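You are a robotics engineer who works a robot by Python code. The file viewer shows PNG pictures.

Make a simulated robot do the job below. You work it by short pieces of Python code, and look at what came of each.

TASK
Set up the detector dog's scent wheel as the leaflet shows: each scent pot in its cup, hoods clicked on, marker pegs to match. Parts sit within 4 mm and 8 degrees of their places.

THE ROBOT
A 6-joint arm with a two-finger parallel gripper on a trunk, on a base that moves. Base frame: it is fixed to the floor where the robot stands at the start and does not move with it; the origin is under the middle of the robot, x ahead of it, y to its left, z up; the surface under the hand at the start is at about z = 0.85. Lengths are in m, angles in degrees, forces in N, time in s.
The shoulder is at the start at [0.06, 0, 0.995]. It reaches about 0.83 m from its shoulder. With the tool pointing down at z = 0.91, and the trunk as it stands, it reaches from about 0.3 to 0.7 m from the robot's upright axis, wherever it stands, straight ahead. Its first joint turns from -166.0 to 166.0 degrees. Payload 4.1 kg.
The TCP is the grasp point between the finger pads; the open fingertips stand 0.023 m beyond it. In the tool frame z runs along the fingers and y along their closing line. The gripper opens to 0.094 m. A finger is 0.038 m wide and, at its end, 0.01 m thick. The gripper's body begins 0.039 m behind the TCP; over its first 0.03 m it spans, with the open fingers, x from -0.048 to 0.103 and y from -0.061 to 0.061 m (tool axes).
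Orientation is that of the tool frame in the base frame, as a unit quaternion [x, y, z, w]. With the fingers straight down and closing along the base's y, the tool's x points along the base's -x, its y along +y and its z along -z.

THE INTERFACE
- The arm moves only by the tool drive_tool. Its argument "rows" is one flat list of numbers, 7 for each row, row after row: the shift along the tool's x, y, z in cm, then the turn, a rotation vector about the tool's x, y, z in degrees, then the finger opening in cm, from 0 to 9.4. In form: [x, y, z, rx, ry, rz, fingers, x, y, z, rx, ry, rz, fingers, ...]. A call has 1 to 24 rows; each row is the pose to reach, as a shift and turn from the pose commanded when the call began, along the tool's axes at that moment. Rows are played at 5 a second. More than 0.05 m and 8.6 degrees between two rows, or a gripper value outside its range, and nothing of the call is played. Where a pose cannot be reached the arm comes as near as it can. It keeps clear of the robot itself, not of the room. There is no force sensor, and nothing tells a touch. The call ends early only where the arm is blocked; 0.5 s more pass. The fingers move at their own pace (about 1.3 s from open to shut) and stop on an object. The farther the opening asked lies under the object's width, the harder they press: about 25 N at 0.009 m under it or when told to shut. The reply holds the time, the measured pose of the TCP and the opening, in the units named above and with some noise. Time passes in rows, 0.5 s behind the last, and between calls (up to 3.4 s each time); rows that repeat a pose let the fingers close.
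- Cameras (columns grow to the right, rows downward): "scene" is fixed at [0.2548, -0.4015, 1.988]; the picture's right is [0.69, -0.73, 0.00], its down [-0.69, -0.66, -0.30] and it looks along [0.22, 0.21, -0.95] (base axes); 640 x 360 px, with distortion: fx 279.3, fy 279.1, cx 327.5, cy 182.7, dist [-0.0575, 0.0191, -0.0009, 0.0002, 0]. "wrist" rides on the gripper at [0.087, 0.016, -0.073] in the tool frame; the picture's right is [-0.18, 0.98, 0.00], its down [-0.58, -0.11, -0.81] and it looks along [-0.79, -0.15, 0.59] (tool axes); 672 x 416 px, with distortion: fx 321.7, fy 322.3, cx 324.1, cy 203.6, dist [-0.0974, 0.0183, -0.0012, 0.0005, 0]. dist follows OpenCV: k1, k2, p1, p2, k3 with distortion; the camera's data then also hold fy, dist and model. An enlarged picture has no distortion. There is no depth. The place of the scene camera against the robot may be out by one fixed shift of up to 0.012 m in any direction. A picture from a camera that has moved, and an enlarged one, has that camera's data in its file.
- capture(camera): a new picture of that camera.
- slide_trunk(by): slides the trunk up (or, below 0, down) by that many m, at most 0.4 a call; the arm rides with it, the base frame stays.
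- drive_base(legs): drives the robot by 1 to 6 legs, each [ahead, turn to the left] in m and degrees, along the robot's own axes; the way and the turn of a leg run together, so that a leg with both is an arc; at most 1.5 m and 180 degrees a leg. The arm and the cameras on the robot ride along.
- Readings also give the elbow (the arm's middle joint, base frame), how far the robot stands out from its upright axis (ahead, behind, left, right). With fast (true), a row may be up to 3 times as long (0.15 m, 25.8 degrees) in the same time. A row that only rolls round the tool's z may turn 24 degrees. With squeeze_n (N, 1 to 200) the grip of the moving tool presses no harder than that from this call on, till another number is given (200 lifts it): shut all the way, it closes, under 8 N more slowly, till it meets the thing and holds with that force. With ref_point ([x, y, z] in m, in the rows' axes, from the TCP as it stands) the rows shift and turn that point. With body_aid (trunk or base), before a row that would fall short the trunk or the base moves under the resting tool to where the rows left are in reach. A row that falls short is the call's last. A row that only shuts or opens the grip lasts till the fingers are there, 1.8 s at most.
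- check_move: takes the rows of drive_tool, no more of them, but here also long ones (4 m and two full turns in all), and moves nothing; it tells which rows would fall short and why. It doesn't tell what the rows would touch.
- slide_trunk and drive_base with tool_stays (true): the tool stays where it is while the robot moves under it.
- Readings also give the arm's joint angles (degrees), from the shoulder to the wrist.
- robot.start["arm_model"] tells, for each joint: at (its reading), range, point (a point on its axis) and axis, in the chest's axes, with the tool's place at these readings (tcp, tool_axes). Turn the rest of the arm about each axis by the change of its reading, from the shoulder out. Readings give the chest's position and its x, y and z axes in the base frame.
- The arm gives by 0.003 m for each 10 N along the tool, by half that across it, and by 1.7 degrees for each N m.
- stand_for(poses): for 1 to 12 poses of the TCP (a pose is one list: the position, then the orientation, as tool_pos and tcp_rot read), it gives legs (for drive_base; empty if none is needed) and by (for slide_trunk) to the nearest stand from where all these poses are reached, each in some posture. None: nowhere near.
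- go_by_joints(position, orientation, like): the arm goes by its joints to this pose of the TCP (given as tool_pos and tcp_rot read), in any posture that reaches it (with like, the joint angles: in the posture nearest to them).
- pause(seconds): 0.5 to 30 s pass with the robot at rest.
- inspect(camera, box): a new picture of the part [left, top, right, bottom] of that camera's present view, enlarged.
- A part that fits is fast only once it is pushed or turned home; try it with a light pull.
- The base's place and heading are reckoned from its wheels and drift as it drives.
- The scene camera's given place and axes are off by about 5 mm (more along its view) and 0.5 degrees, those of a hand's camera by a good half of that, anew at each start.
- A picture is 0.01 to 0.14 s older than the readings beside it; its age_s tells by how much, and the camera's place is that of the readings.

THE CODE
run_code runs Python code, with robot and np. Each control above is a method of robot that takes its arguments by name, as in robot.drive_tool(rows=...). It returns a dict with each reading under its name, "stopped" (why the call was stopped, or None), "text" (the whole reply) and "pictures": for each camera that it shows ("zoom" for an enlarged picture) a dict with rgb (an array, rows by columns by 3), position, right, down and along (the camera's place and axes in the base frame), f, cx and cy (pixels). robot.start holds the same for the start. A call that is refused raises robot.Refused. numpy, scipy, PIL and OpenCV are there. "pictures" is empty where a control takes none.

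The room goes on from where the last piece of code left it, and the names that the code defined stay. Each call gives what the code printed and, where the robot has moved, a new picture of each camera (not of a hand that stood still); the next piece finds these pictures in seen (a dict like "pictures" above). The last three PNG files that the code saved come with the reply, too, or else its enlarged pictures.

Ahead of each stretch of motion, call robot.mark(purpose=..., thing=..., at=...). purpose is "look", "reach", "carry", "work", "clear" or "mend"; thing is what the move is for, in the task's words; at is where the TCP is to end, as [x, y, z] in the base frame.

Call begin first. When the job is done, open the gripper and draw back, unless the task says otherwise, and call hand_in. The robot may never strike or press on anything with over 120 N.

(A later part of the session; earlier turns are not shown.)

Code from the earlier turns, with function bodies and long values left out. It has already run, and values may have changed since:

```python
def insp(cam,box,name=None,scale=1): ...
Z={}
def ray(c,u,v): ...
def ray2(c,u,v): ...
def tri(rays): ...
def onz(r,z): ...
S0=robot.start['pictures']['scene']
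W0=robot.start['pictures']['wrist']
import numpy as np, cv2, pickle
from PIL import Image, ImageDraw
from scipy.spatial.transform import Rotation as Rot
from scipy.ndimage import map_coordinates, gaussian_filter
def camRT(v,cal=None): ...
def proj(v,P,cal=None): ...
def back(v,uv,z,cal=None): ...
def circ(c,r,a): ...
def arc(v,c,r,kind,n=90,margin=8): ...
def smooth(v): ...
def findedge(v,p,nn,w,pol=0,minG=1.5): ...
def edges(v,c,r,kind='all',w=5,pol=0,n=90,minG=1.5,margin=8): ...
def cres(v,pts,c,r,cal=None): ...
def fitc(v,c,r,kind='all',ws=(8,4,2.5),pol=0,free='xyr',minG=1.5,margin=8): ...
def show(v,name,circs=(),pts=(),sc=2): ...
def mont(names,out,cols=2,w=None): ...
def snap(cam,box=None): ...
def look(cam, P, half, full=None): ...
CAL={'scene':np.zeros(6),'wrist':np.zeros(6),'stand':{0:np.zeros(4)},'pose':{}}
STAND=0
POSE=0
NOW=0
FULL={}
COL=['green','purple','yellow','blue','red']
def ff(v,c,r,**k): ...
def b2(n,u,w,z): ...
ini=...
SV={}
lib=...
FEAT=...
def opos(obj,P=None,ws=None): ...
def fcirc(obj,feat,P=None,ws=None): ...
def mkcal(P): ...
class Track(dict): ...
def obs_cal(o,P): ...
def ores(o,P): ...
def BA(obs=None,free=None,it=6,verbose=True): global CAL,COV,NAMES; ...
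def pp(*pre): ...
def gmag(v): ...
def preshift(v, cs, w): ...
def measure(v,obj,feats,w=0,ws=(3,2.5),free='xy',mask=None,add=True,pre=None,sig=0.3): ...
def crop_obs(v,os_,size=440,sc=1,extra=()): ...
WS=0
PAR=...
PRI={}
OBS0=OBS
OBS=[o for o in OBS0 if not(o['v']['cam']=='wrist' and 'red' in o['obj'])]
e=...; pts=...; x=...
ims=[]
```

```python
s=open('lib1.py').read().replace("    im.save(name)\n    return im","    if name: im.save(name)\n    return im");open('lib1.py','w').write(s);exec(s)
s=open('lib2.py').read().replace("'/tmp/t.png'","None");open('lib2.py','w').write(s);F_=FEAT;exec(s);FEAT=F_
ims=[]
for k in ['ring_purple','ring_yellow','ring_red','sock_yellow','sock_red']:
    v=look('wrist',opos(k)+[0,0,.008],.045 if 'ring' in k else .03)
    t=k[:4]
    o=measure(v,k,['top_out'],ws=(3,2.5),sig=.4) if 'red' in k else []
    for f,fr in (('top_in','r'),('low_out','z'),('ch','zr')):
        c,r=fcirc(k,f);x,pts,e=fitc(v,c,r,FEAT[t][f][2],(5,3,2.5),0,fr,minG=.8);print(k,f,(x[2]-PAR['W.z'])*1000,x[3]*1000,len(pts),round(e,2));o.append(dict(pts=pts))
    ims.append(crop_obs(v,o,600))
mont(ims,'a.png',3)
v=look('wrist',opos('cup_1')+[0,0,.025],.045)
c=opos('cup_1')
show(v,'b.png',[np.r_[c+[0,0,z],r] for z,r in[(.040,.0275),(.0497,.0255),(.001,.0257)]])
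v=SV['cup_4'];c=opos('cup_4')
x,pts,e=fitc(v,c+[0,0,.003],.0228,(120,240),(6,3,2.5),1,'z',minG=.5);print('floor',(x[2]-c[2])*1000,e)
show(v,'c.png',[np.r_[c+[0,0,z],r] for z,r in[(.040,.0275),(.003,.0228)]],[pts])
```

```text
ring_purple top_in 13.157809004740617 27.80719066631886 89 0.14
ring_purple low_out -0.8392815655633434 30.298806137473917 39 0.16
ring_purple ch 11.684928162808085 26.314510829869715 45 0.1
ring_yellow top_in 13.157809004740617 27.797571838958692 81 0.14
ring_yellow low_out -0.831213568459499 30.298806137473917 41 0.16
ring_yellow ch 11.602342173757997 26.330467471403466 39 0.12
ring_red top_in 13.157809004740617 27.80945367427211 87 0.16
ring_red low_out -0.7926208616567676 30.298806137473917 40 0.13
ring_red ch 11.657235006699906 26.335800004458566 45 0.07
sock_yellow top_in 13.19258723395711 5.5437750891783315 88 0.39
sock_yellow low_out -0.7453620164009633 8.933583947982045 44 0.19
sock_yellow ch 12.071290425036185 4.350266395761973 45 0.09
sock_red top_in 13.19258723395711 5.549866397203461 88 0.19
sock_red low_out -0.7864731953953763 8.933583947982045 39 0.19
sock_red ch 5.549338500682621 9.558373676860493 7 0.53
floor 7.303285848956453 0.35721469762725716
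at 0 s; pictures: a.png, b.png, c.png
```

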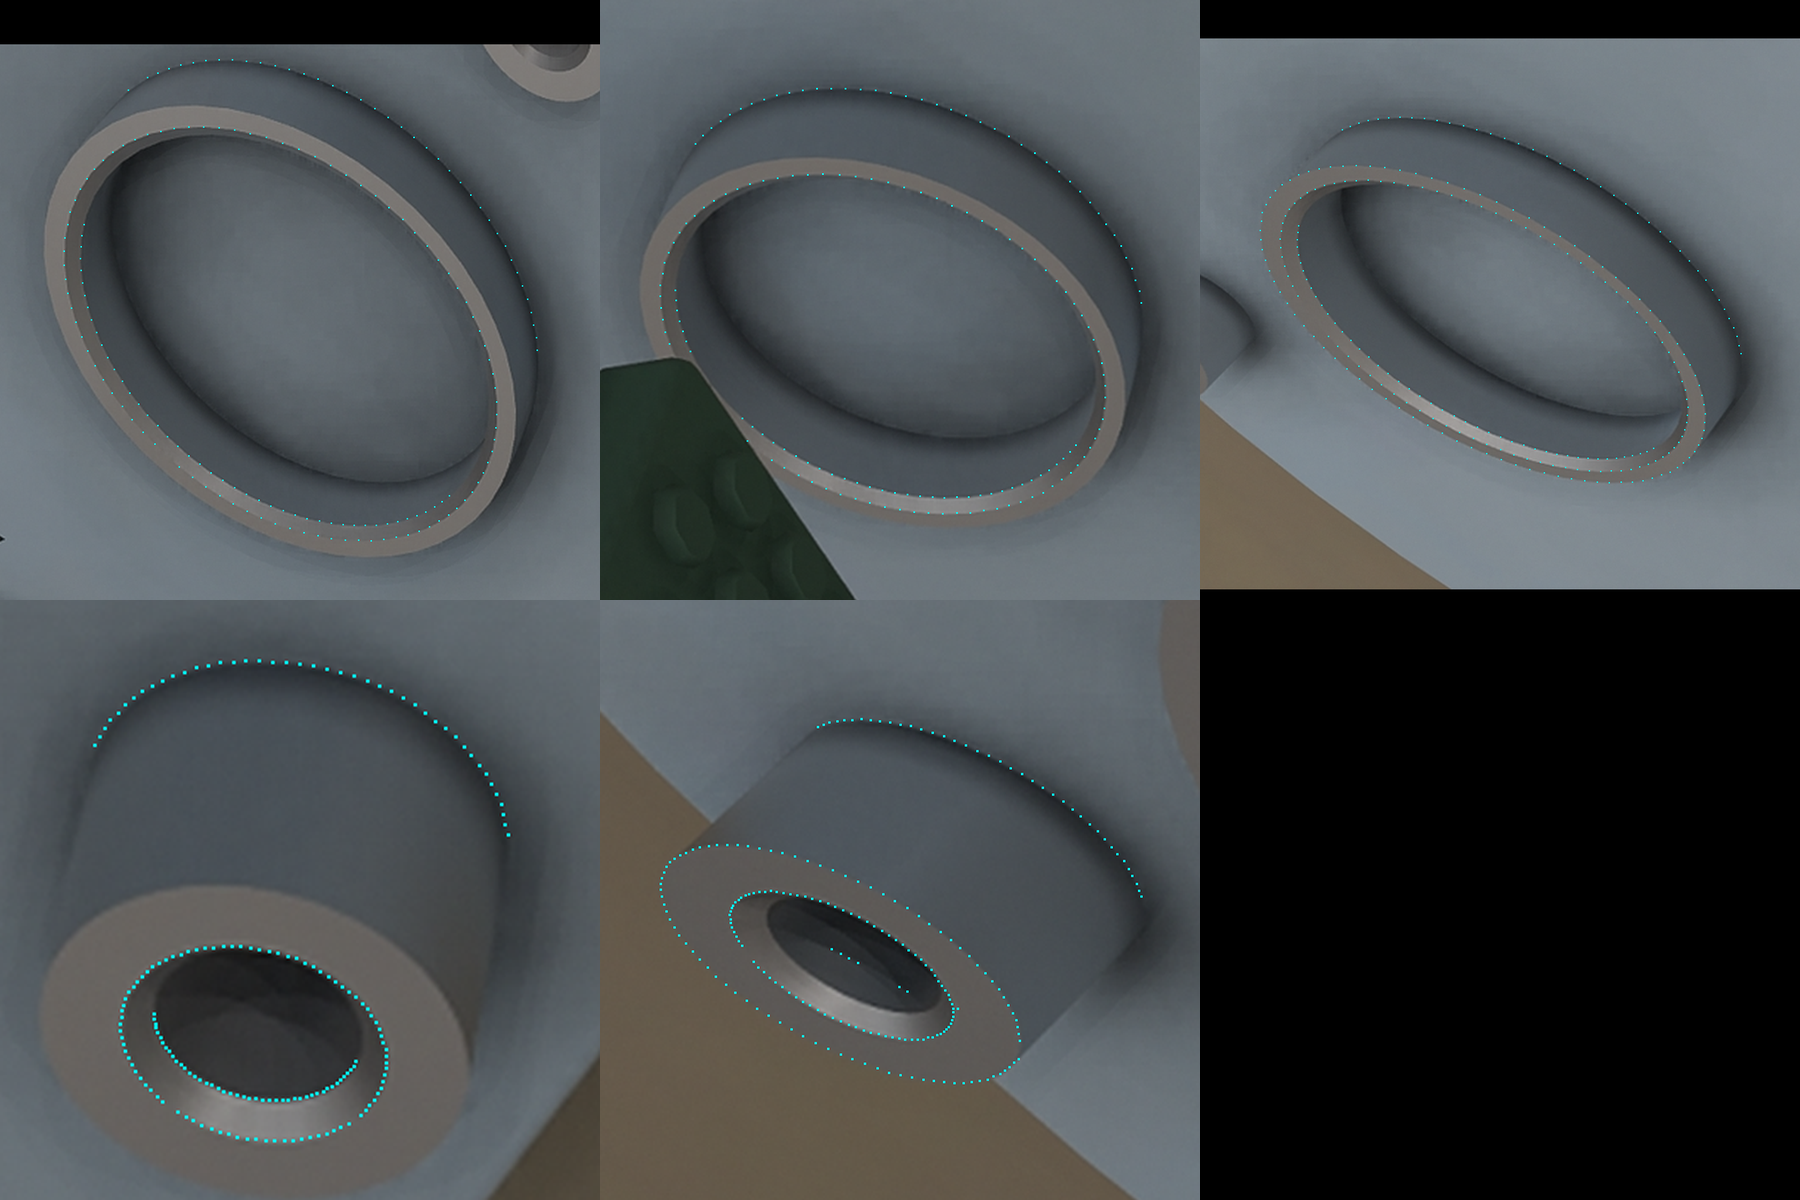

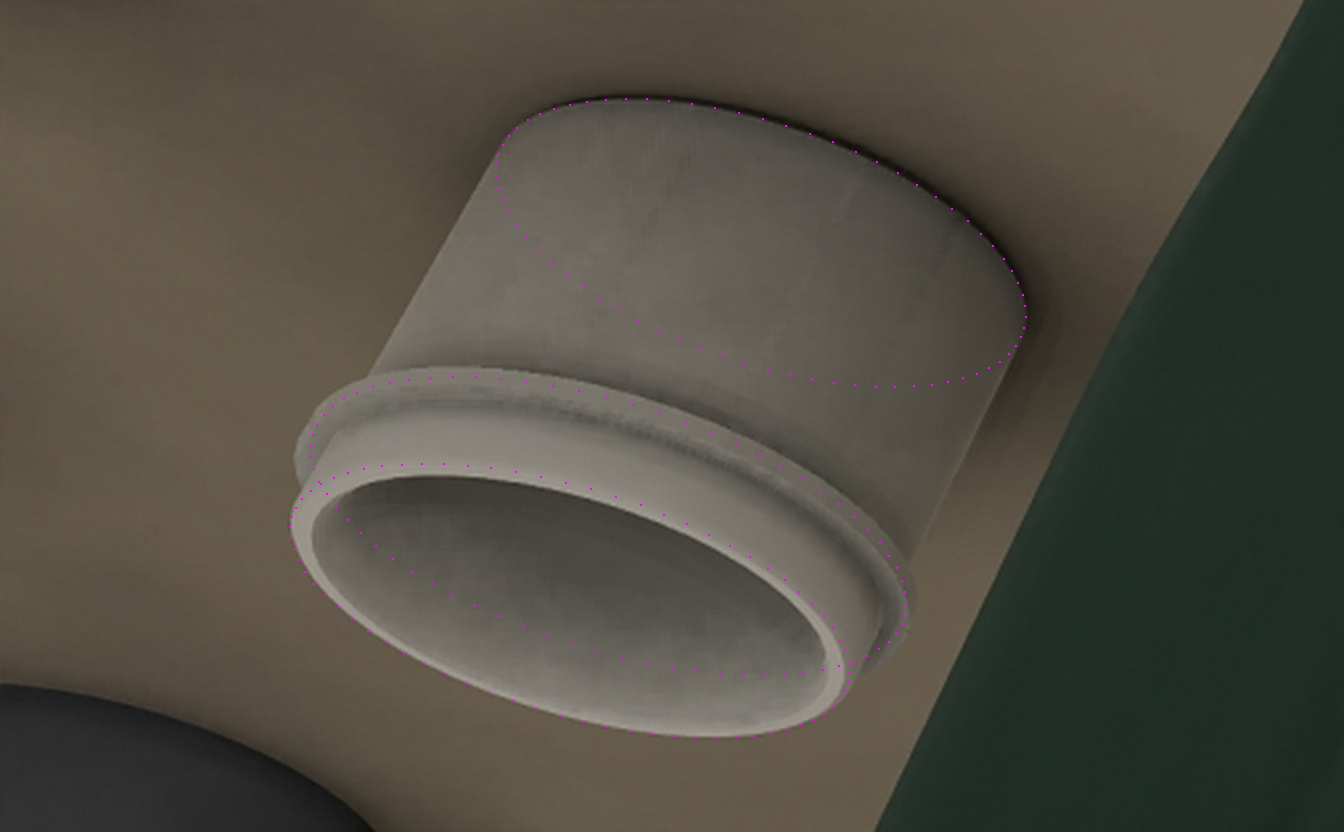

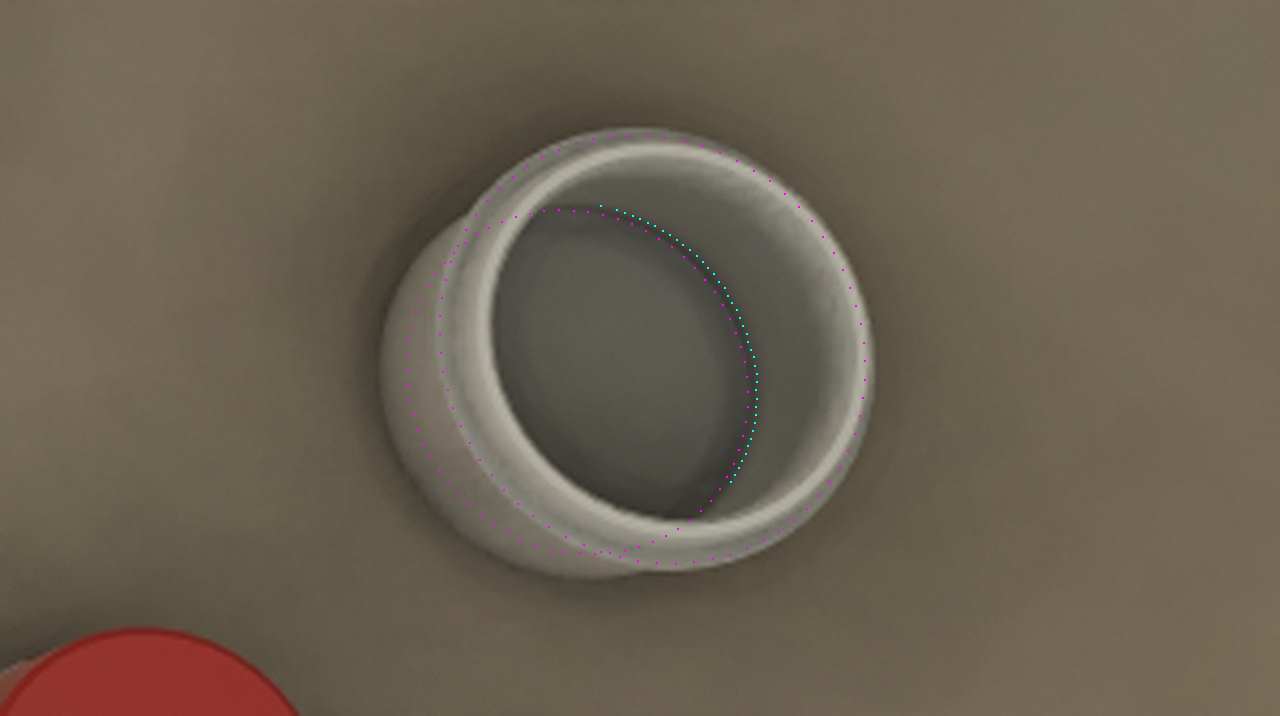

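```python
PAR.update({'ring.hc':.0117,'ring.ri':.0263,'ring.rc':.0278,'sock.rc':.00555,'sock.hc':.012,'sock.ri':.00435})
for o in list(OBS):
    if o['v']['cam']=='wrist' and o['obj'] in('ring_purple','ring_yellow','ring_red','sock_yellow','sock_red') and o['feat']=='top_out':
        measure(o['v'],o['obj'],['top_in','low_out']+(['ch'] if o['obj']!='sock_red' else []),ws=(4,2.5),sig=.4)
BA();pp('W','T','rack','ring','sock')
F0L=snap('wrist',[130,110,240,200]);F0R=snap('wrist',[430,65,540,155])
mont([show(F0L,None),show(F0R,None)],'a.png',2,960)
PL=snap('scene',[205,215,275,285]);show(PL,'b.png')
LF=snap('wrist',[395,120,470,205]);show(LF,'c.png')
```

```text
BA chi 249.9 obs 109 par 91 bad []
T.z 853.79(4.84); W.Rr 97.49(0.92); W.Rs 160.17(1.52); W.th0 -2957.62(4.04); W.x 494.16(3.12); W.y -26.25(3.30); W.z 889.55(4.57); rack.z 872.02(4.71); ring.h 13.96(0.14); ring.hc 12.43(0.15); ring.rc 27.80(0.26); ring.ri 26.32(0.26); ring.ro 30.30(0.29); sock.h 13.99(0.14); sock.hc 12.87(0.17); sock.rc 5.54(0.06); sock.ri 4.33(0.09); sock.ro 8.93(0.09)
at 0 s; pictures: a.png, b.png, c.png
```

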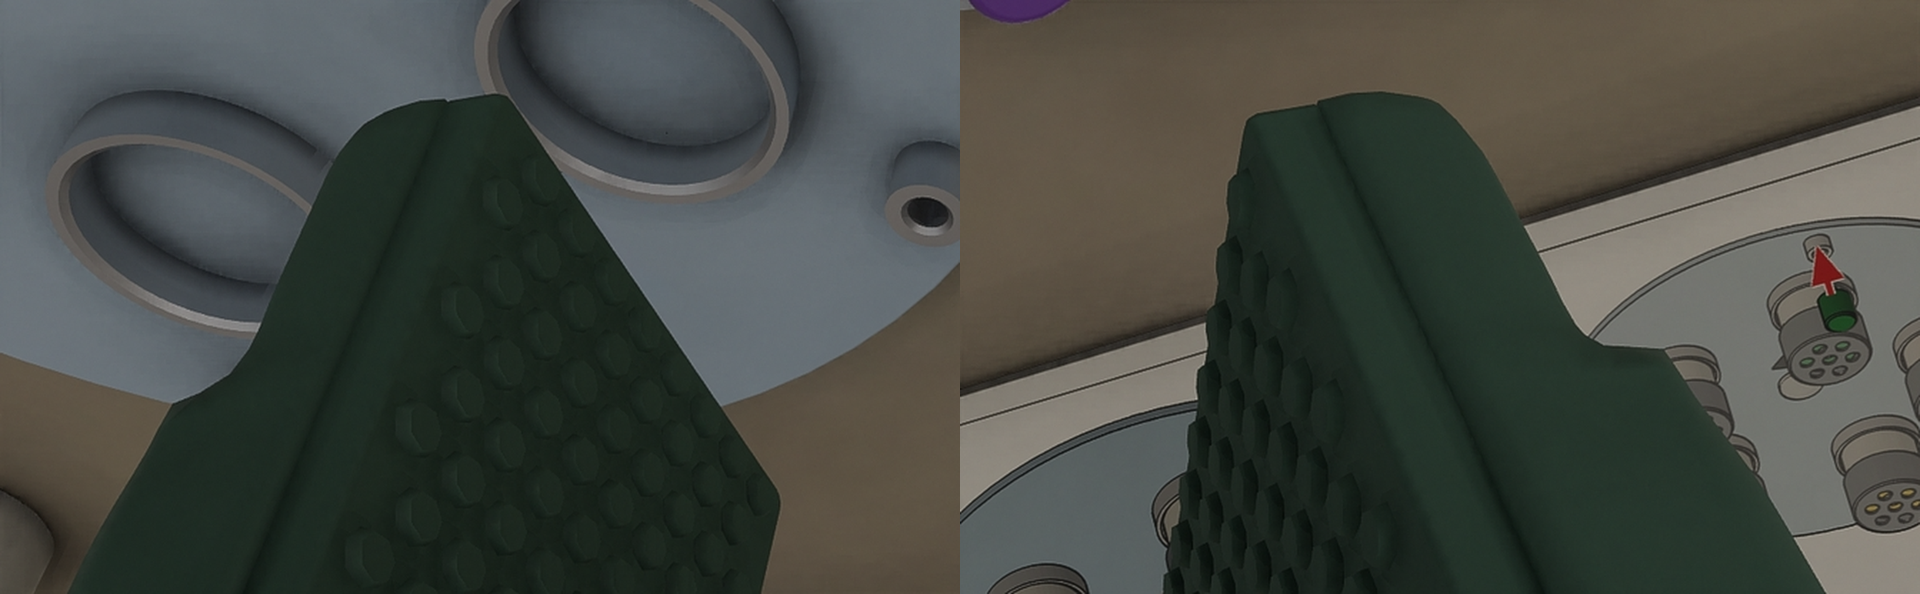

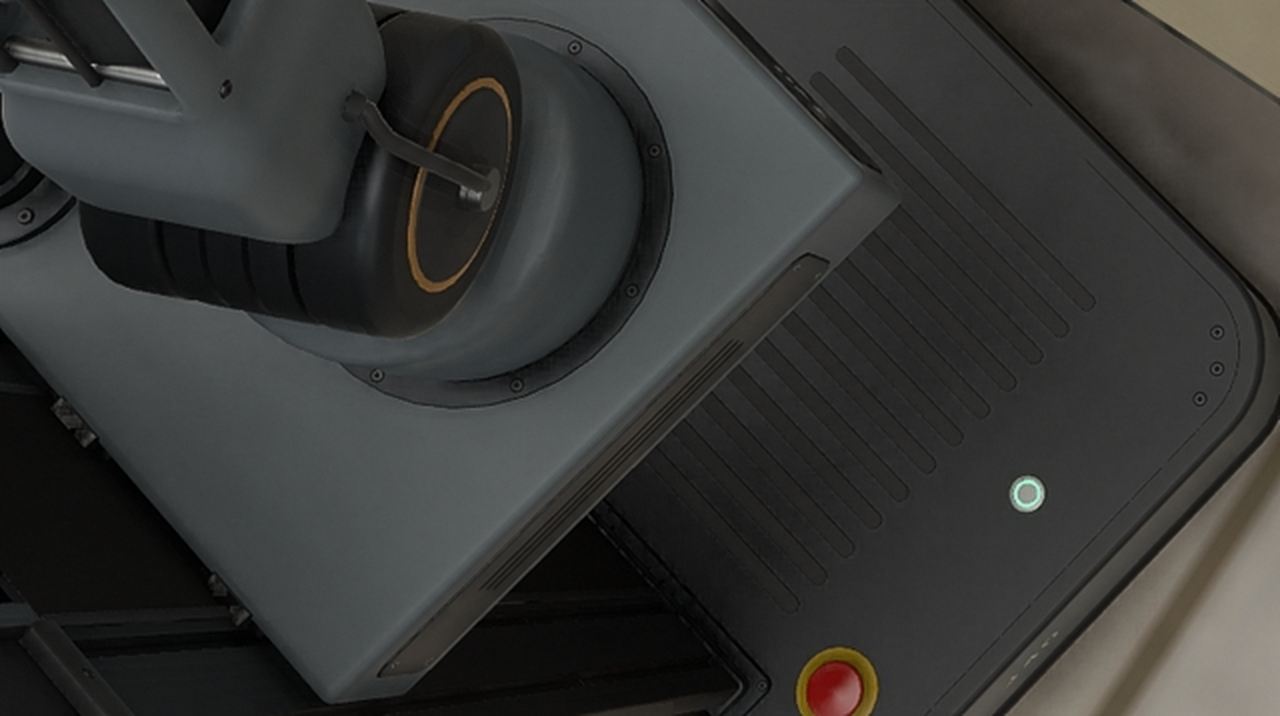

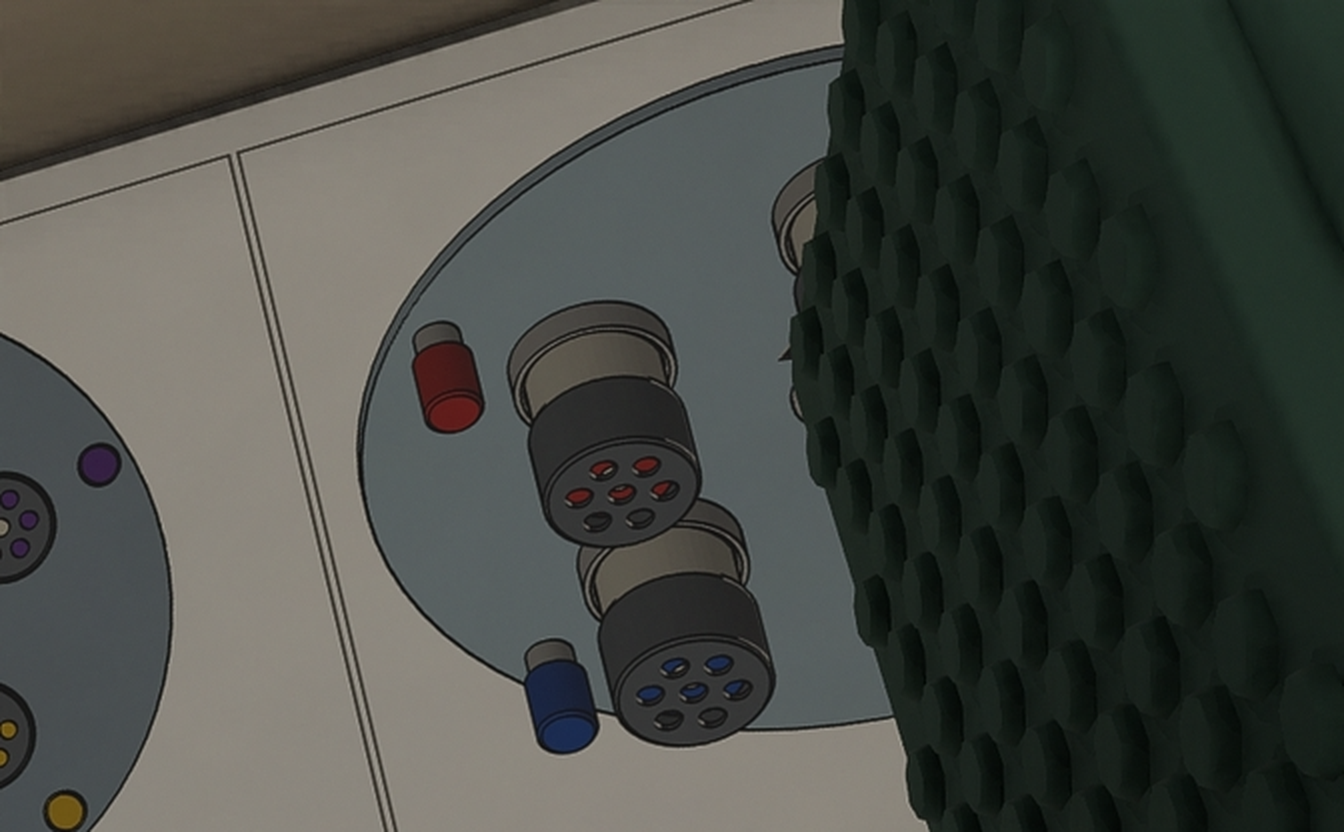

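```python
def h2(u,w): return [(u/2-.25,w/2-.25)]
for top,bot in [((330,702),(408,692)),((864,175),(902,205))]:
    p=back(PL,h2(*top),0.833)[0];print('top',p)
    zs=np.arange(.6,.83,.002);q=np.array([back(PL,h2(*bot),z)[0] for z in zs]);d=np.hypot(*(q-p)[:,:2].T);print('bottom',q[d.argmin()],d.min())
# fingertip corners in the tool frame (given camera)
W0v=dict(W0,cam='wrist',stand=0,pose=0)
R0=np.diag([-1.,1,-1]);Rc,tc=camRT(F0L)
s=1344/960
def finger(v,u,w,y):
    uv=np.array(h2(u*s,w*s)[0]);d=Rc@np.r_[(uv-[v['cx'],v['cy']])/v['f'],1];d=R0.T@d;o=np.array([.087,.016,-.073]);return (o+d*(y-o[1])/d[1])*1000
print(finger(F0L,505,95,-.0475),finger(F0L,779,492,-.0475),finger(F0R,1250-960,117,.0475))
# leaflet top
for n,(u,w) in {'tl':(726/3,33/3),'tr':(981/3,154/3)}.items():
    for z in (1.05,1.1,1.15): print(n,onz(ray(S0,u,w),z))
print(tri([ray(S0,726/3-.33,33/3-.33),ray(W0,641,303)]))
```

```text
top [-0.1039 -0.1027  0.833 ]
bottom [-0.104  -0.1027  0.754 ] 0.00010688056260946233
top [ 0.1768 -0.1025  0.833 ]
bottom [ 0.1736 -0.1031  0.752 ] 0.0032702012907280514
[ 22.0806 -47.5     18.1543] [-14.0127 -47.5     18.4163] [20.8248 47.5    20.0399]
tl [0.7939 0.6381 1.05  ]
tl [0.7652 0.5826 1.1   ]
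tl [0.7365 0.5272 1.15  ]
tr [0.8881 0.2006 1.05  ]
tr [0.8544 0.1685 1.1   ]
tr [0.8206 0.1364 1.15  ]
(array([0.7561, 0.565 , 1.1165]), [np.float64(0.0013162255428433517), np.float64(0.0013162255428434417)])
at 0 s; pictures: none, as the robot has not moved
```

```python
lib=r'''
C0=np.array([.087,.016,-.073])
D0=np.diag([-1.,1,-1])
def Rz(a): return Rot.from_rotvec([0,0,np.radians(a)]).as_matrix()
def givenR(v):
    R=np.stack([v['right'],v['down'],v['along']],1).astype(float);U,_,Vt=np.linalg.svd(R);return U@Vt
def toolpose(v,cal=None):
    cal=cal or CAL
    R=givenR(v)@RCT.T;t=np.array(v['position'])-R@C0
    s=cal['stand'][v['stand']];Rs=Rot.from_rotvec([0,0,s[2]]).as_matrix()
    t=Rs@t+np.array([s[0],s[1],s[3]]);R=Rs@R
    d=cal['pose'].get(v.get('pose'))
    if d is not None:
        pc=t+R@C0;Rd=Rot.from_rotvec(d[3:]).as_matrix();R=Rd@R;t=pc+d[:3]-R@C0
    return R,t
def yawof(R): M=R@D0;return np.degrees(np.arctan2(M[1,0]-M[0,1],M[0,0]+M[1,1]))
def tiltof(R): return np.degrees(R[:2,2])
def here():
    v=FULL.get(('wrist',POSE))
    if v is None: v=FULL[('wrist',POSE)]=snap('wrist')
    R,t=toolpose(v);y=yawof(R);y+=360*round((YAW-y)/360)
    return t,y,R
def curve(W,rad):
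    W=[np.array(w,float) for w in W];P=[W[0]]
    rad=[rad]*len(W) if np.isscalar(rad) else [0]+list(rad)
    for i in range(1,len(W)-1):
        a,b=W[i-1]-W[i],W[i+1]-W[i];la,lb=np.linalg.norm(a),np.linalg.norm(b)
        r=rad[i];ra,rb=(r,r) if np.isscalar(r) else r
        ra=min(ra,la*(1 if i==1 else .5));rb=min(rb,lb*(1 if i==len(W)-2 else .5))
        p0,p2=W[i]+a/la*ra,W[i]+b/lb*rb
        for t in np.linspace(0,1,25): P.append((1-t)**2*p0+2*t*(1-t)*W[i]+t*t*p2)
    P.append(W[-1]);P=np.array(P)
    s=np.r_[0,np.cumsum(np.linalg.norm(np.diff(P,axis=0),axis=1))]
    ss=np.linspace(0,s[-1],400)
    return np.stack([np.interp(ss,s,P[:,k]) for k in range(3)],1),ss
def plan(W,yaw=None,op=None,rad=.05,vmax=.045,acc=.014,v0=.004,v1=.003,yspan=(.05,.05),ospan=(0,1),slow0=None,slow1=None):
    # W: way points after the present one. Gives a list of (position, yaw, opening in cm)
    p,y0,R=here();yaw=y0 if yaw is None else yaw;op=OPEN if op is None else op
    P,s=curve([p]+list(W),rad);L=s[-1]
    a,b=min(yspan[0],L*.3),L-min(yspan[1],L*.3)
    u=np.clip((s-a)/(b-a),0,1);u=0.5*u+0.5*u*u*(3-2*u);Y=y0+(yaw-y0)*u
    O=OPEN+(op-OPEN)*np.clip((s/L-ospan[0])/max(ospan[1]-ospan[0],1e-6),0,1)
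    ds=s[1];v=np.full(len(s),vmax)
    v=np.minimum(v,8.0/np.maximum(np.abs(np.gradient(Y,ds)),1e-6))
    T=np.gradient(P,ds,axis=0);k=np.linalg.norm(np.gradient(T,ds,axis=0),axis=1)
    v=np.minimum(v,np.sqrt(acc*1.3/np.maximum(k,1e-6)));v=np.maximum(v,.004)
    if slow0: v[s<slow0[0]]=np.minimum(v[s<slow0[0]],slow0[1])
    if slow1: v[s>L-slow1[0]]=np.minimum(v[s>L-slow1[0]],slow1[1])
    v[0]=min(v[0],v0);v[-1]=min(v[-1],v1)
    for i in range(1,len(s)): v[i]=min(v[i],np.sqrt(v[i-1]**2+2*acc*ds))
    for i in range(len(s)-2,-1,-1): v[i]=min(v[i],np.sqrt(v[i+1]**2+2*acc*ds))
    t=np.r_[0,np.cumsum(ds*2/(v[1:]+v[:-1]))];n=int(np.ceil(t[-1]));tt=np.arange(1,n+1)*t[-1]/n
    return [(np.array([np.interp(x,t,P[:,k]) for k in range(3)]),np.interp(x,t,Y),np.interp(x,t,O)) for x in tt]
def torows(path,tilt=None):
    p,y0,R=here();Rc=Rz(y0)@D0@TILT;rows=[]
    for i,(q,y,o) in enumerate(path):
        Tn=TILT if tilt is None else TILT@Rot.from_rotvec(Rot.from_matrix(TILT.T@tilt).as_rotvec()*min(1,(i+1)/max(1,len(path)*.5))).as_matrix()
        Rn=Rz(y)@D0@Tn
        rows+=list(Rc.T@(q-p)*100)+list(np.degrees(Rot.from_matrix(Rc.T@Rn).as_rotvec()))+[float(np.clip(o,0,9.4))]
    return [round(float(x),4) for x in rows]
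SIZE={'cup':(.0287,.0502),'pot':(.0224,.0645),'hood':(.0296,.0362),'peg':(.0116,.030),'ring':(.0305,.014),'sock':(.009,.014)}
def cyl_d(P,c,r,h):
    dr=np.hypot(P[:,0]-c[0],P[:,1]-c[1])-r;dz=np.maximum(P[:,2]-c[2]-h,c[2]-P[:,2])
    return np.where((dr>0)&(dz>0),np.hypot(dr,dz),np.maximum(dr,dz))
def boxpts(x,y,z,st=.008):
    g=[np.linspace(a,b,max(2,int(abs(b-a)/st)+1)) for a,b in(x,y,z)];return np.stack(np.meshgrid(*g),-1).reshape(-1,3)
def clear(path,held=None,skip=(),width=None):
    p,y0,R=here();pts=[(p,y0,OPEN)]+list(path);best={}
    body=np.concatenate([boxpts((-.048,.103),(-.061,.061),(-.039,-.039),.01),boxpts((-.06,.115),(-.07,.07),(-.069,-.069),.012)])
    obs={k:(opos(k),)+SIZE[k.split('_')[0]] for k in ITEMS if k not in skip}
    obs['wheel']=(np.array([PAR['W.x'],PAR['W.y'],PAR['W.z']-.03]),.176,.03)
    for (a,ya,oa),(b,yb,ob) in zip(pts[:-1],pts[1:]):
        for f in (1/3,2/3,1):
            q=a+(b-a)*f;y=ya+(yb-ya)*f;o=max((oa+(ob-oa)*f)/200,(width or 0)/2);Rt=Rz(y)@D0
            G={'body':body,'fing':np.concatenate([boxpts((-.019,.019),(sg*o,sg*(o+th)),z) for sg in(1,-1) for th,z in((.011,(.023,.005)),(.02,(.005,-.039)))])}
            if held is not None:
                off,r,h=held;an=np.linspace(0,6.283,24);G['held']=np.concatenate([np.c_[off[0]+r*np.cos(an),off[1]+r*np.sin(an),np.full(24,off[2]-zz)] for zz in(0,h/2)])
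            for g,X in G.items():
                X=q+X@Rt.T
                for k,(c,r,h) in obs.items():
                    if np.hypot(*(c-q)[:2])>r+.17: continue
                    d=cyl_d(X,c,r,h).min()
                    if d<best.get((g,k),9): best[(g,k)]=d
    o=sorted(best.items(),key=lambda x:x[1])[:5]
    print('rows',len(path),'clear:',', '.join('%s/%s %.0f'%(k[0],k[1],d*1000) for k,d in o))
    return o[0][1] if o else 1
def after(r):
    global POSE,NOW,LAST
    POSE+=1;LAST=r;NOW=r.get('t')
    v=r['pictures'].get('wrist')
    v=dict(v,cam='wrist',stand=STAND,pose=POSE,t=NOW) if v is not None else snap('wrist')
    FULL[('wrist',POSE)]=v
    for i in range(6): PAR['po%d.%d'%(POSE,i)]=0.;PRI['po%d.%d'%(POSE,i)]=(0,PSIG[i//3])
    CAL['pose'][POSE]=np.zeros(6)
    LOG.append(dict(pose=POSE,stand=STAND,**{k:r[k] for k in r if k not in('pictures','text')}))
def go(path,tilt=None,**kw):
    global OPEN,YAW,TILT
    rows=torows(path,tilt)
    assert len(path)<=24
    c=robot.check_move(rows=rows)
    if 'every row is in reach' not in c['text']: print(c['text']);raise Exception('not in reach')
    r=robot.drive_tool(rows=rows,**kw)
    OPEN=path[-1][2];YAW=path[-1][1]
    if tilt is not None: TILT=tilt
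    after(r);p,y,R=here()
    print('t',r['t'],'stopped',r['stopped'],'at',np.round(p*1000,1),'err',np.round((p-path[-1][0])*1000,2),'yaw %.2f'%y,'tilt',np.round(tiltof(R),2),'open',r['opening'],'q',r['joint angles'],'chest z',r['chest position'][2])
    if r['stopped']: print(r['text'])
    return r
def mark(purpose,thing,at):
    s=CAL['stand'][STAND];q=Rot.from_rotvec([0,0,-s[2]]).apply(np.array(at)-[s[0],s[1],s[3]])
    robot.mark(purpose=purpose,thing=thing,at=[round(float(x),4) for x in q])
UP=np.array([0,0,1.])
'''
open('lib3.py','w').write(lib);exec(lib)
RCT=D0.T@givenR(W0v);TILT=np.eye(3);YAW=0;OPEN=9.4;LOG=[];PSIG=(.0003,.0007)
ITEMS=set(ini)|{'ring_'+c for c in COL}|{'sock_'+c for c in COL}
print(here())
c=opos('cup_L');print(c)
g=c+UP*.048
path=plan([g+UP*.13,g+UP*.05],yaw=0,op=7.8,rad=.08)
clear(path);print(np.array(torows(path)).reshape(-1,7))
print(robot.check_move(rows=torows(path))['text'])
```

```text
(array([0.4127, 0.2295, 1.1565]), np.float64(0.0), array([[-1., -0., -0.],
       [ 0.,  1.,  0.],
       [-0., -0., -1.]]))
[0.3187 0.237  0.8538]
rows 9 clear: fing/cup_L 27, fing/hood_L 65, body/cup_L 87, fing/wheel 97, fing/sock_purple 102
[[ 0.6537  0.0522  0.8675  0.      0.      0.      9.3246]
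 [ 2.1372  0.1706  2.8358  0.      0.      0.      9.1536]
 [ 4.3616  0.3481  5.7874  0.      0.      0.      8.8971]
 [ 6.1418  0.4902  8.4036  0.      0.      0.      8.6774]
 [ 7.5521  0.6028 11.1809  0.      0.      0.      8.4612]
 [ 8.5754  0.6844 14.1305  0.      0.      0.      8.2445]
 [ 9.1779  0.7325 17.1246  0.      0.      0.      8.0327]
 [ 9.378   0.7485 19.4834  0.      0.      0.      7.8685]
 [ 9.3987  0.7502 20.4712  0.      0.      0.      7.8   ]]
every row is in reach
at 0 s; pictures: scene, wrist
```

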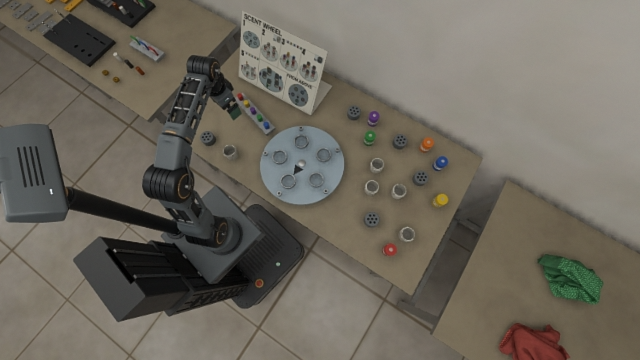

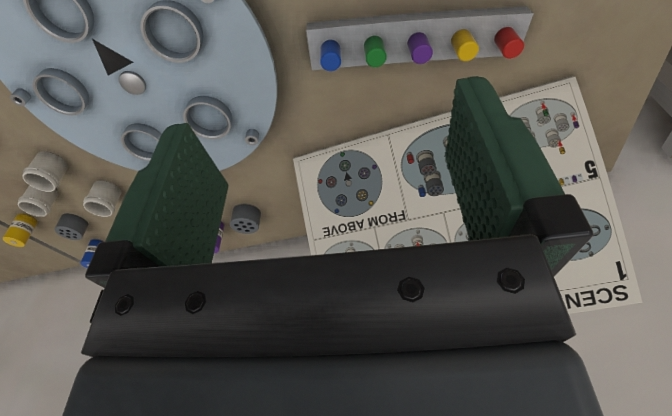

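```python
mark('reach','cup',g)
path=plan([g+UP*.13,g+UP*.045],yaw=0,op=7.8,rad=.08)
r=go(path);print(r['text'])
v=look('wrist',opos('cup_L')+UP*.025,.045);show(v,'a.png',[np.r_[fcirc('cup_L',f)] for f in('rim','bot')])
```

```text
t 2.8 stopped None at [318.7 236.6 948.1] err [ 0.03 -0.4   1.34] yaw 0.10 tilt [-0.07 -0.12] open 0.083 q [-42.5, 4.8, 0.0, 123.0, -0.1, 52.4, 42.6] chest z 0.994
t: 2.8
tool_pos: [0.3187, 0.2368, 0.9478]
tcp_rot: [-0.001, 1.0, -0.001, -0.001]
opening: 0.083
joint angles: [-42.5, 4.8, 0.0, 123.0, -0.1, 52.4, 42.6]
elbow: [0.1048, 0.0425, 1.3058]
joints allow a turn about the tool's z of: [130.0, -210.0]
trunk travel left (down, up): [-0.425, 0.165]
robot x, y, heading: [0.0019, 0.0044, -0.2]
stands out: [0.375, 0.255, 0.293, 0.268]
chest position: [-0.0001, 0.0002, 0.994]
chest axes: [[1.0, 0.0, -0.0001], [0.0, 1.0, -0.0002], [0.0001, 0.0002, 1.0]]
at 3 s; pictures: scene, wrist, a.png
```

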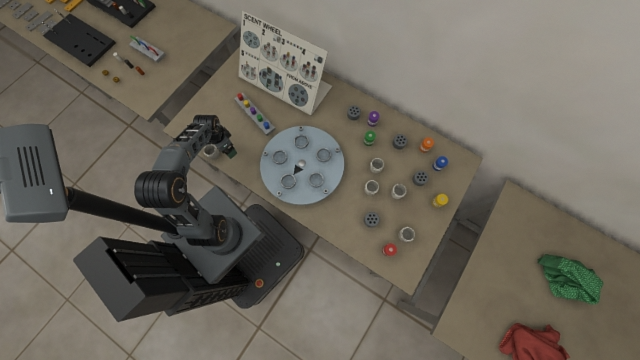

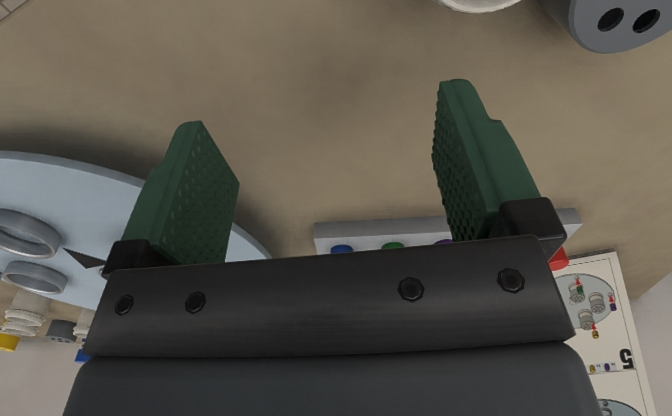

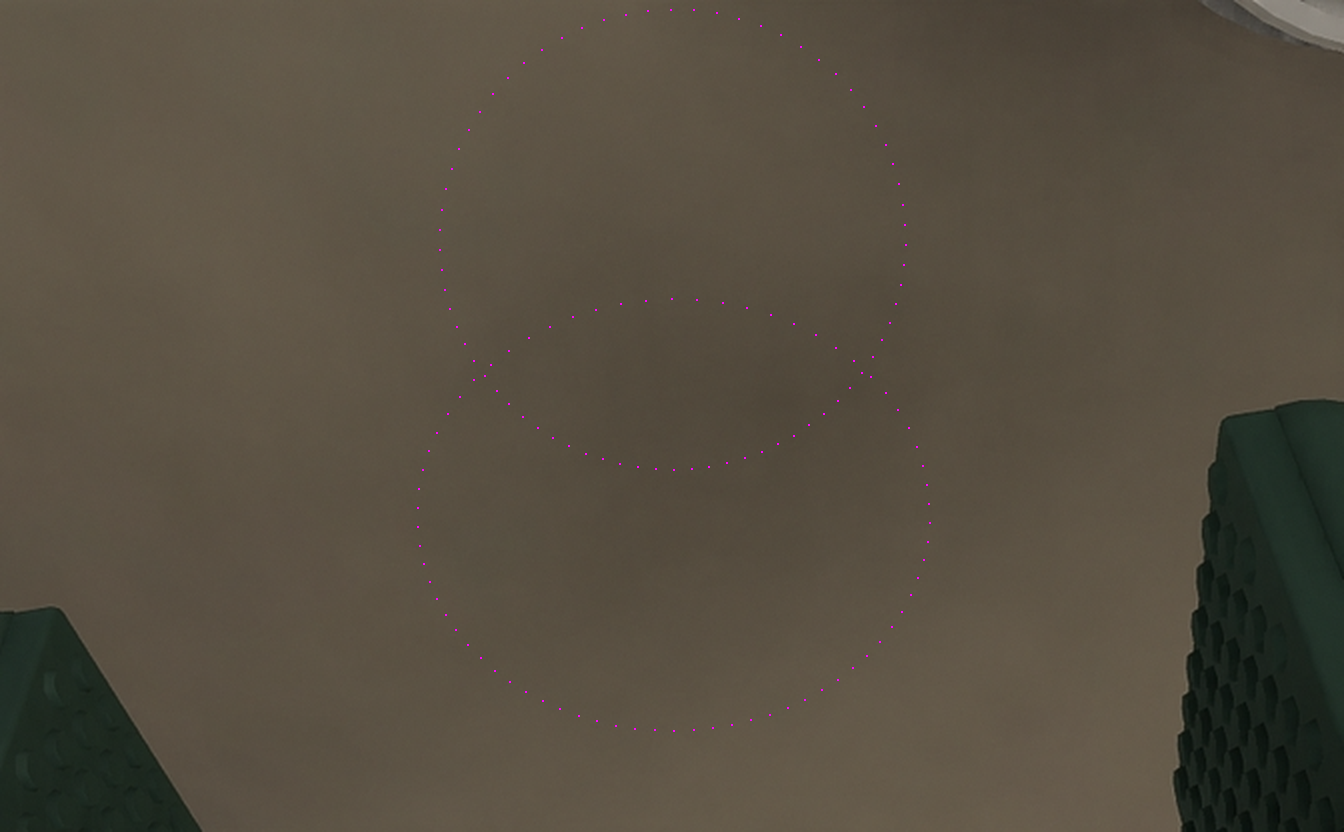

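```python
a=snap('scene',[180,115,270,175]);show(a,'a.png')
b=snap('wrist',[400,0,672,120]);show(b,'b.png')
c=snap('scene');show(c,'c.png',sc=3)
```

```text
at 3 s; pictures: a.png, b.png, c.png
```

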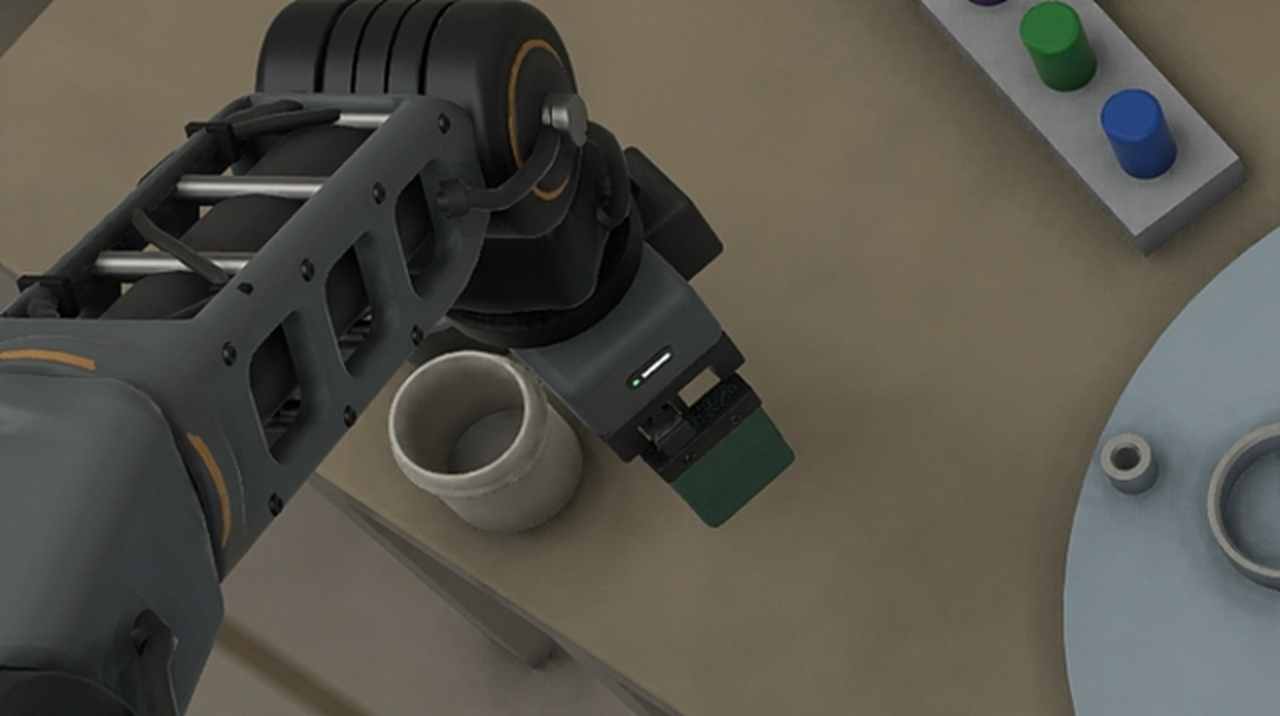

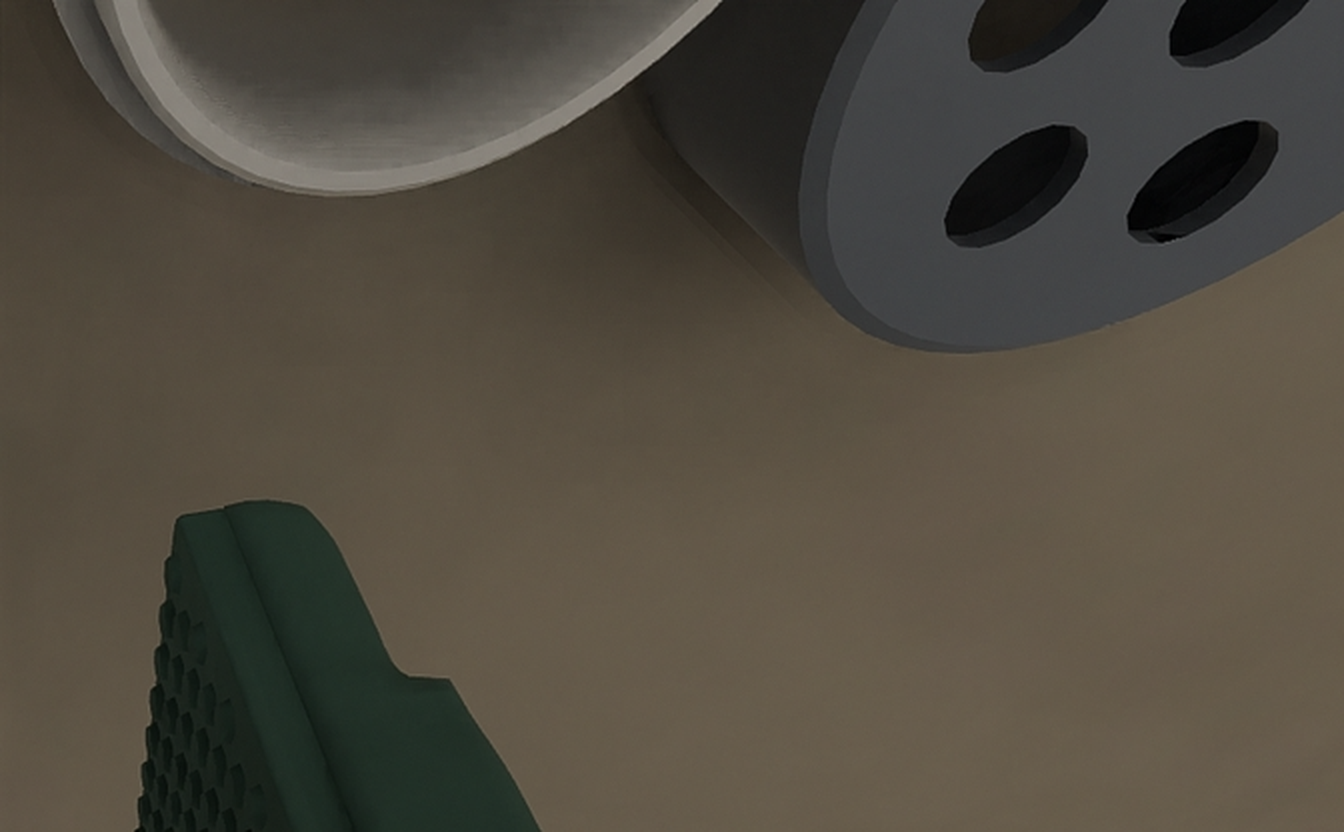

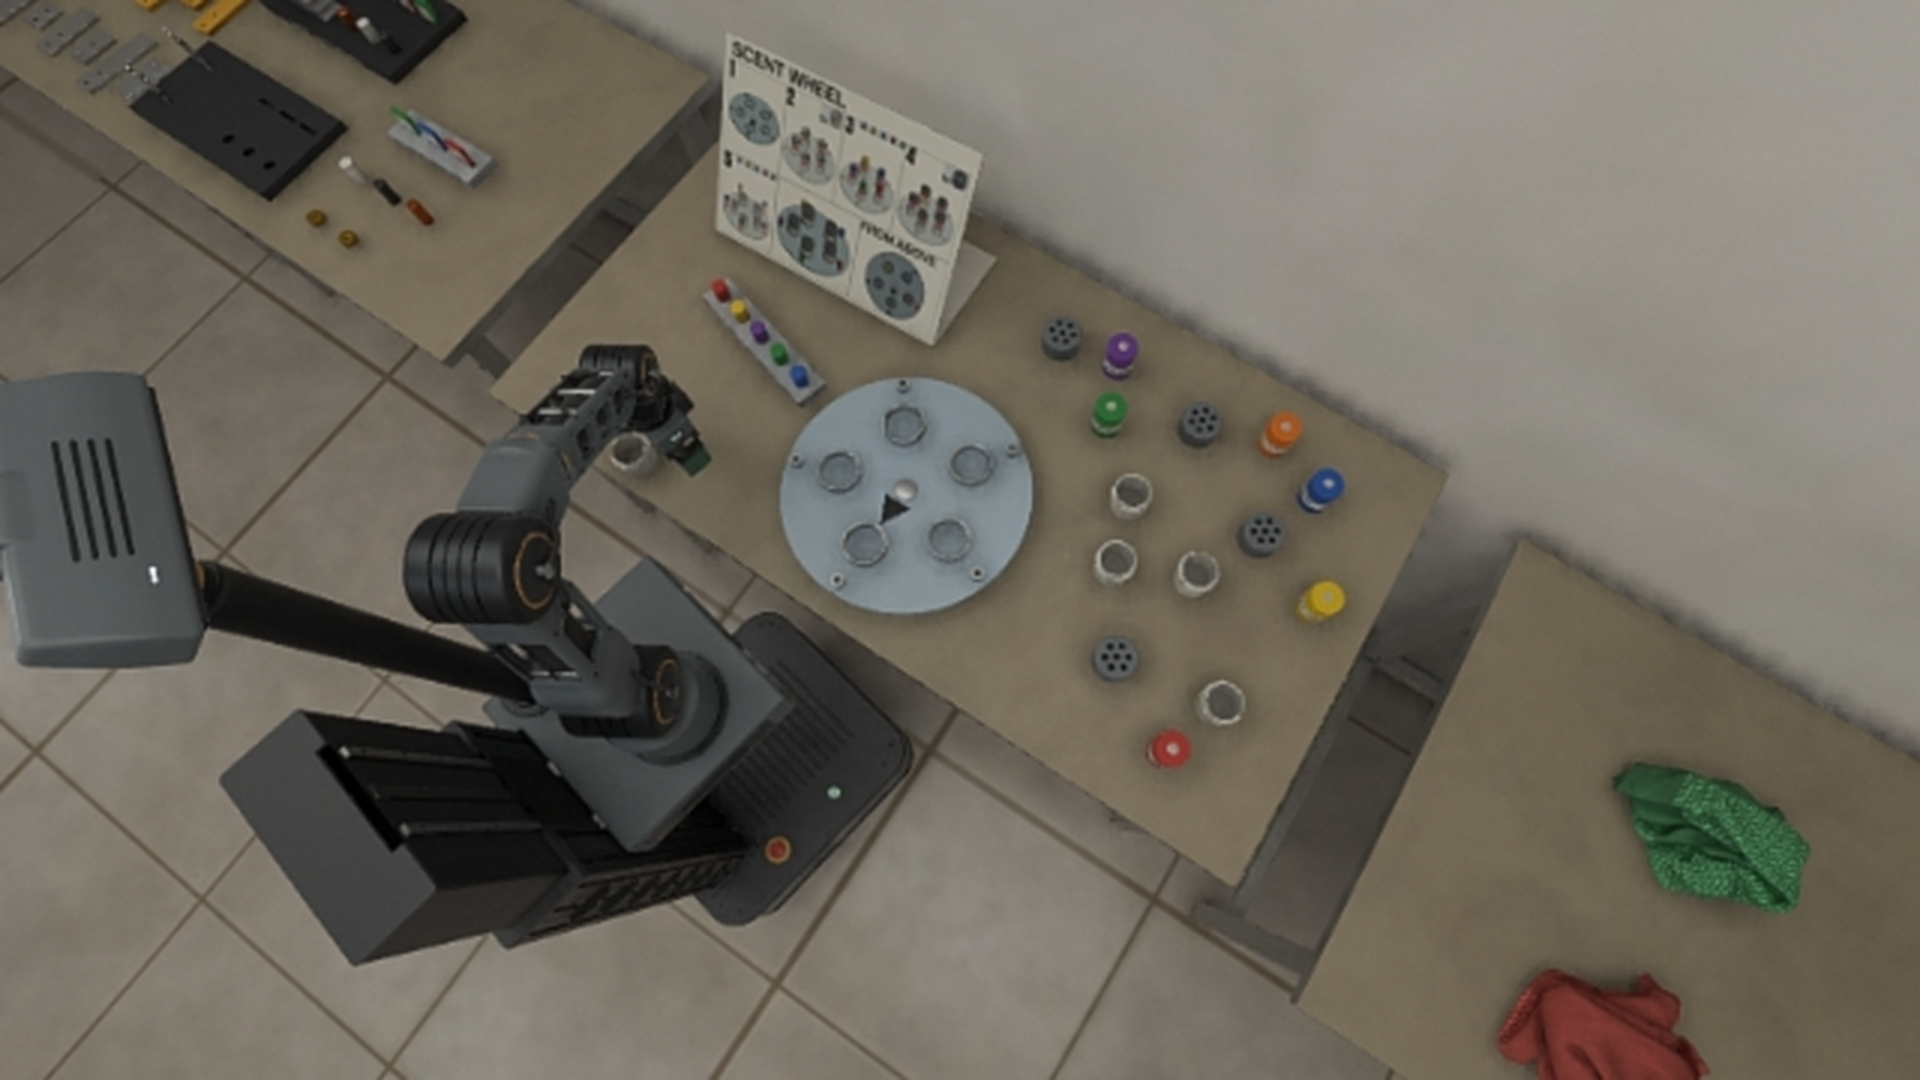

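```python
def moved(old,new,xy,z=None):
    PAR[new+'.x'],PAR[new+'.y']=float(xy[0]),float(xy[1])
    if z is not None: PAR[new+'.z']=float(z)
    ITEMS.discard(old);ITEMS.add(new)
p=back(a,h2(458,414),PAR['T.z']+PAR['cup.h'])[0];print(p,p-opos('cup_L'))
moved('cup_L','cup_L2',p)
o=measure(a,'cup_L2',['rim','bot','rimo'],w=8,ws=(4,2.5));print([(q['feat'],q['d']*1000,q['e']) for q in o])
ims=[crop_obs(a,o)]
BA(free=lambda k:k.startswith('cup_L2'))
def rep(k,o): print(k,[(q['feat'],np.round(q['d'][:2]*1000,2).tolist(),len(q['pts']),round(float(q['e']),2)) for q in o])
FEAT['cup']['rimfar']=('cup.h','cup.ri',(120,240),1)
for k,fs,half in [('cup_L2',['rimfar'],.04),('hood_L',['hole'],.04),('ring_purple',['top_in','top_out','ch'],.04),('sock_purple',['top_in','top_out','low_out'],.025),('ring_red',['top_in','top_out'],.04),('ring_green',['top_in','top_out'],.04),('cup_2',['bot'],.045),('hood_3',['sh','bot'],.045),('peg_blue',['bot'],.03),('peg_green',['bot'],.03)]:
    c,rr=fcirc(k,fs[0]);v=look('wrist',c,half)
    if v is None: print(k,'none');continue
    o=measure(v,k,fs,w=14,ws=(5,3,2.5),add=False,sig=.5);rep(k,o);ims.append(crop_obs(v,o,extra=[np.r_[fcirc(k,f)] for f in fs]))
mont(ims,'a.png',4)
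```

```text
[0.2631 0.3012 0.9035] [-0.0556  0.0642  0.0497]
[('rim', array([ 0.0351, -0.4957,  0.    ]), np.float64(0.2829937453980562)), ('bot', array([ 0.1572, -0.1215,  0.    ]), np.float64(0.12244350235094044)), ('rimo', array([ 0.2155, -0.1339,  0.    ]), np.float64(0.06886457366756939))]
BA chi 8.8 obs 112 par 2 bad []
cup_L2 [('rimfar', [-0.28, -0.76], 19, 0.14)]
hood_L []
ring_purple []
sock_purple [('top_in', [3.23, -0.76], 17, 0.35), ('top_out', [2.37, 0.67], 18, 0.54)]
ring_red [('top_in', [0.58, -0.27], 75, 0.12), ('top_out', [0.57, -0.26], 68, 0.19)]
ring_green [('top_in', [0.36, -0.55], 86, 0.13), ('top_out', [0.35, -0.52], 78, 0.13)]
cup_2 [('bot', [6.0, -8.7], 12, 0.63)]
hood_3 [('sh', [0.52, 1.47], 42, 0.1), ('bot', [0.83, 1.3], 34, 0.14)]
peg_blue [('bot', [0.05, 0.28], 35, 0.37)]
peg_green [('bot', [0.03, 0.37], 35, 0.4)]
at 3 s; pictures: a.png
```

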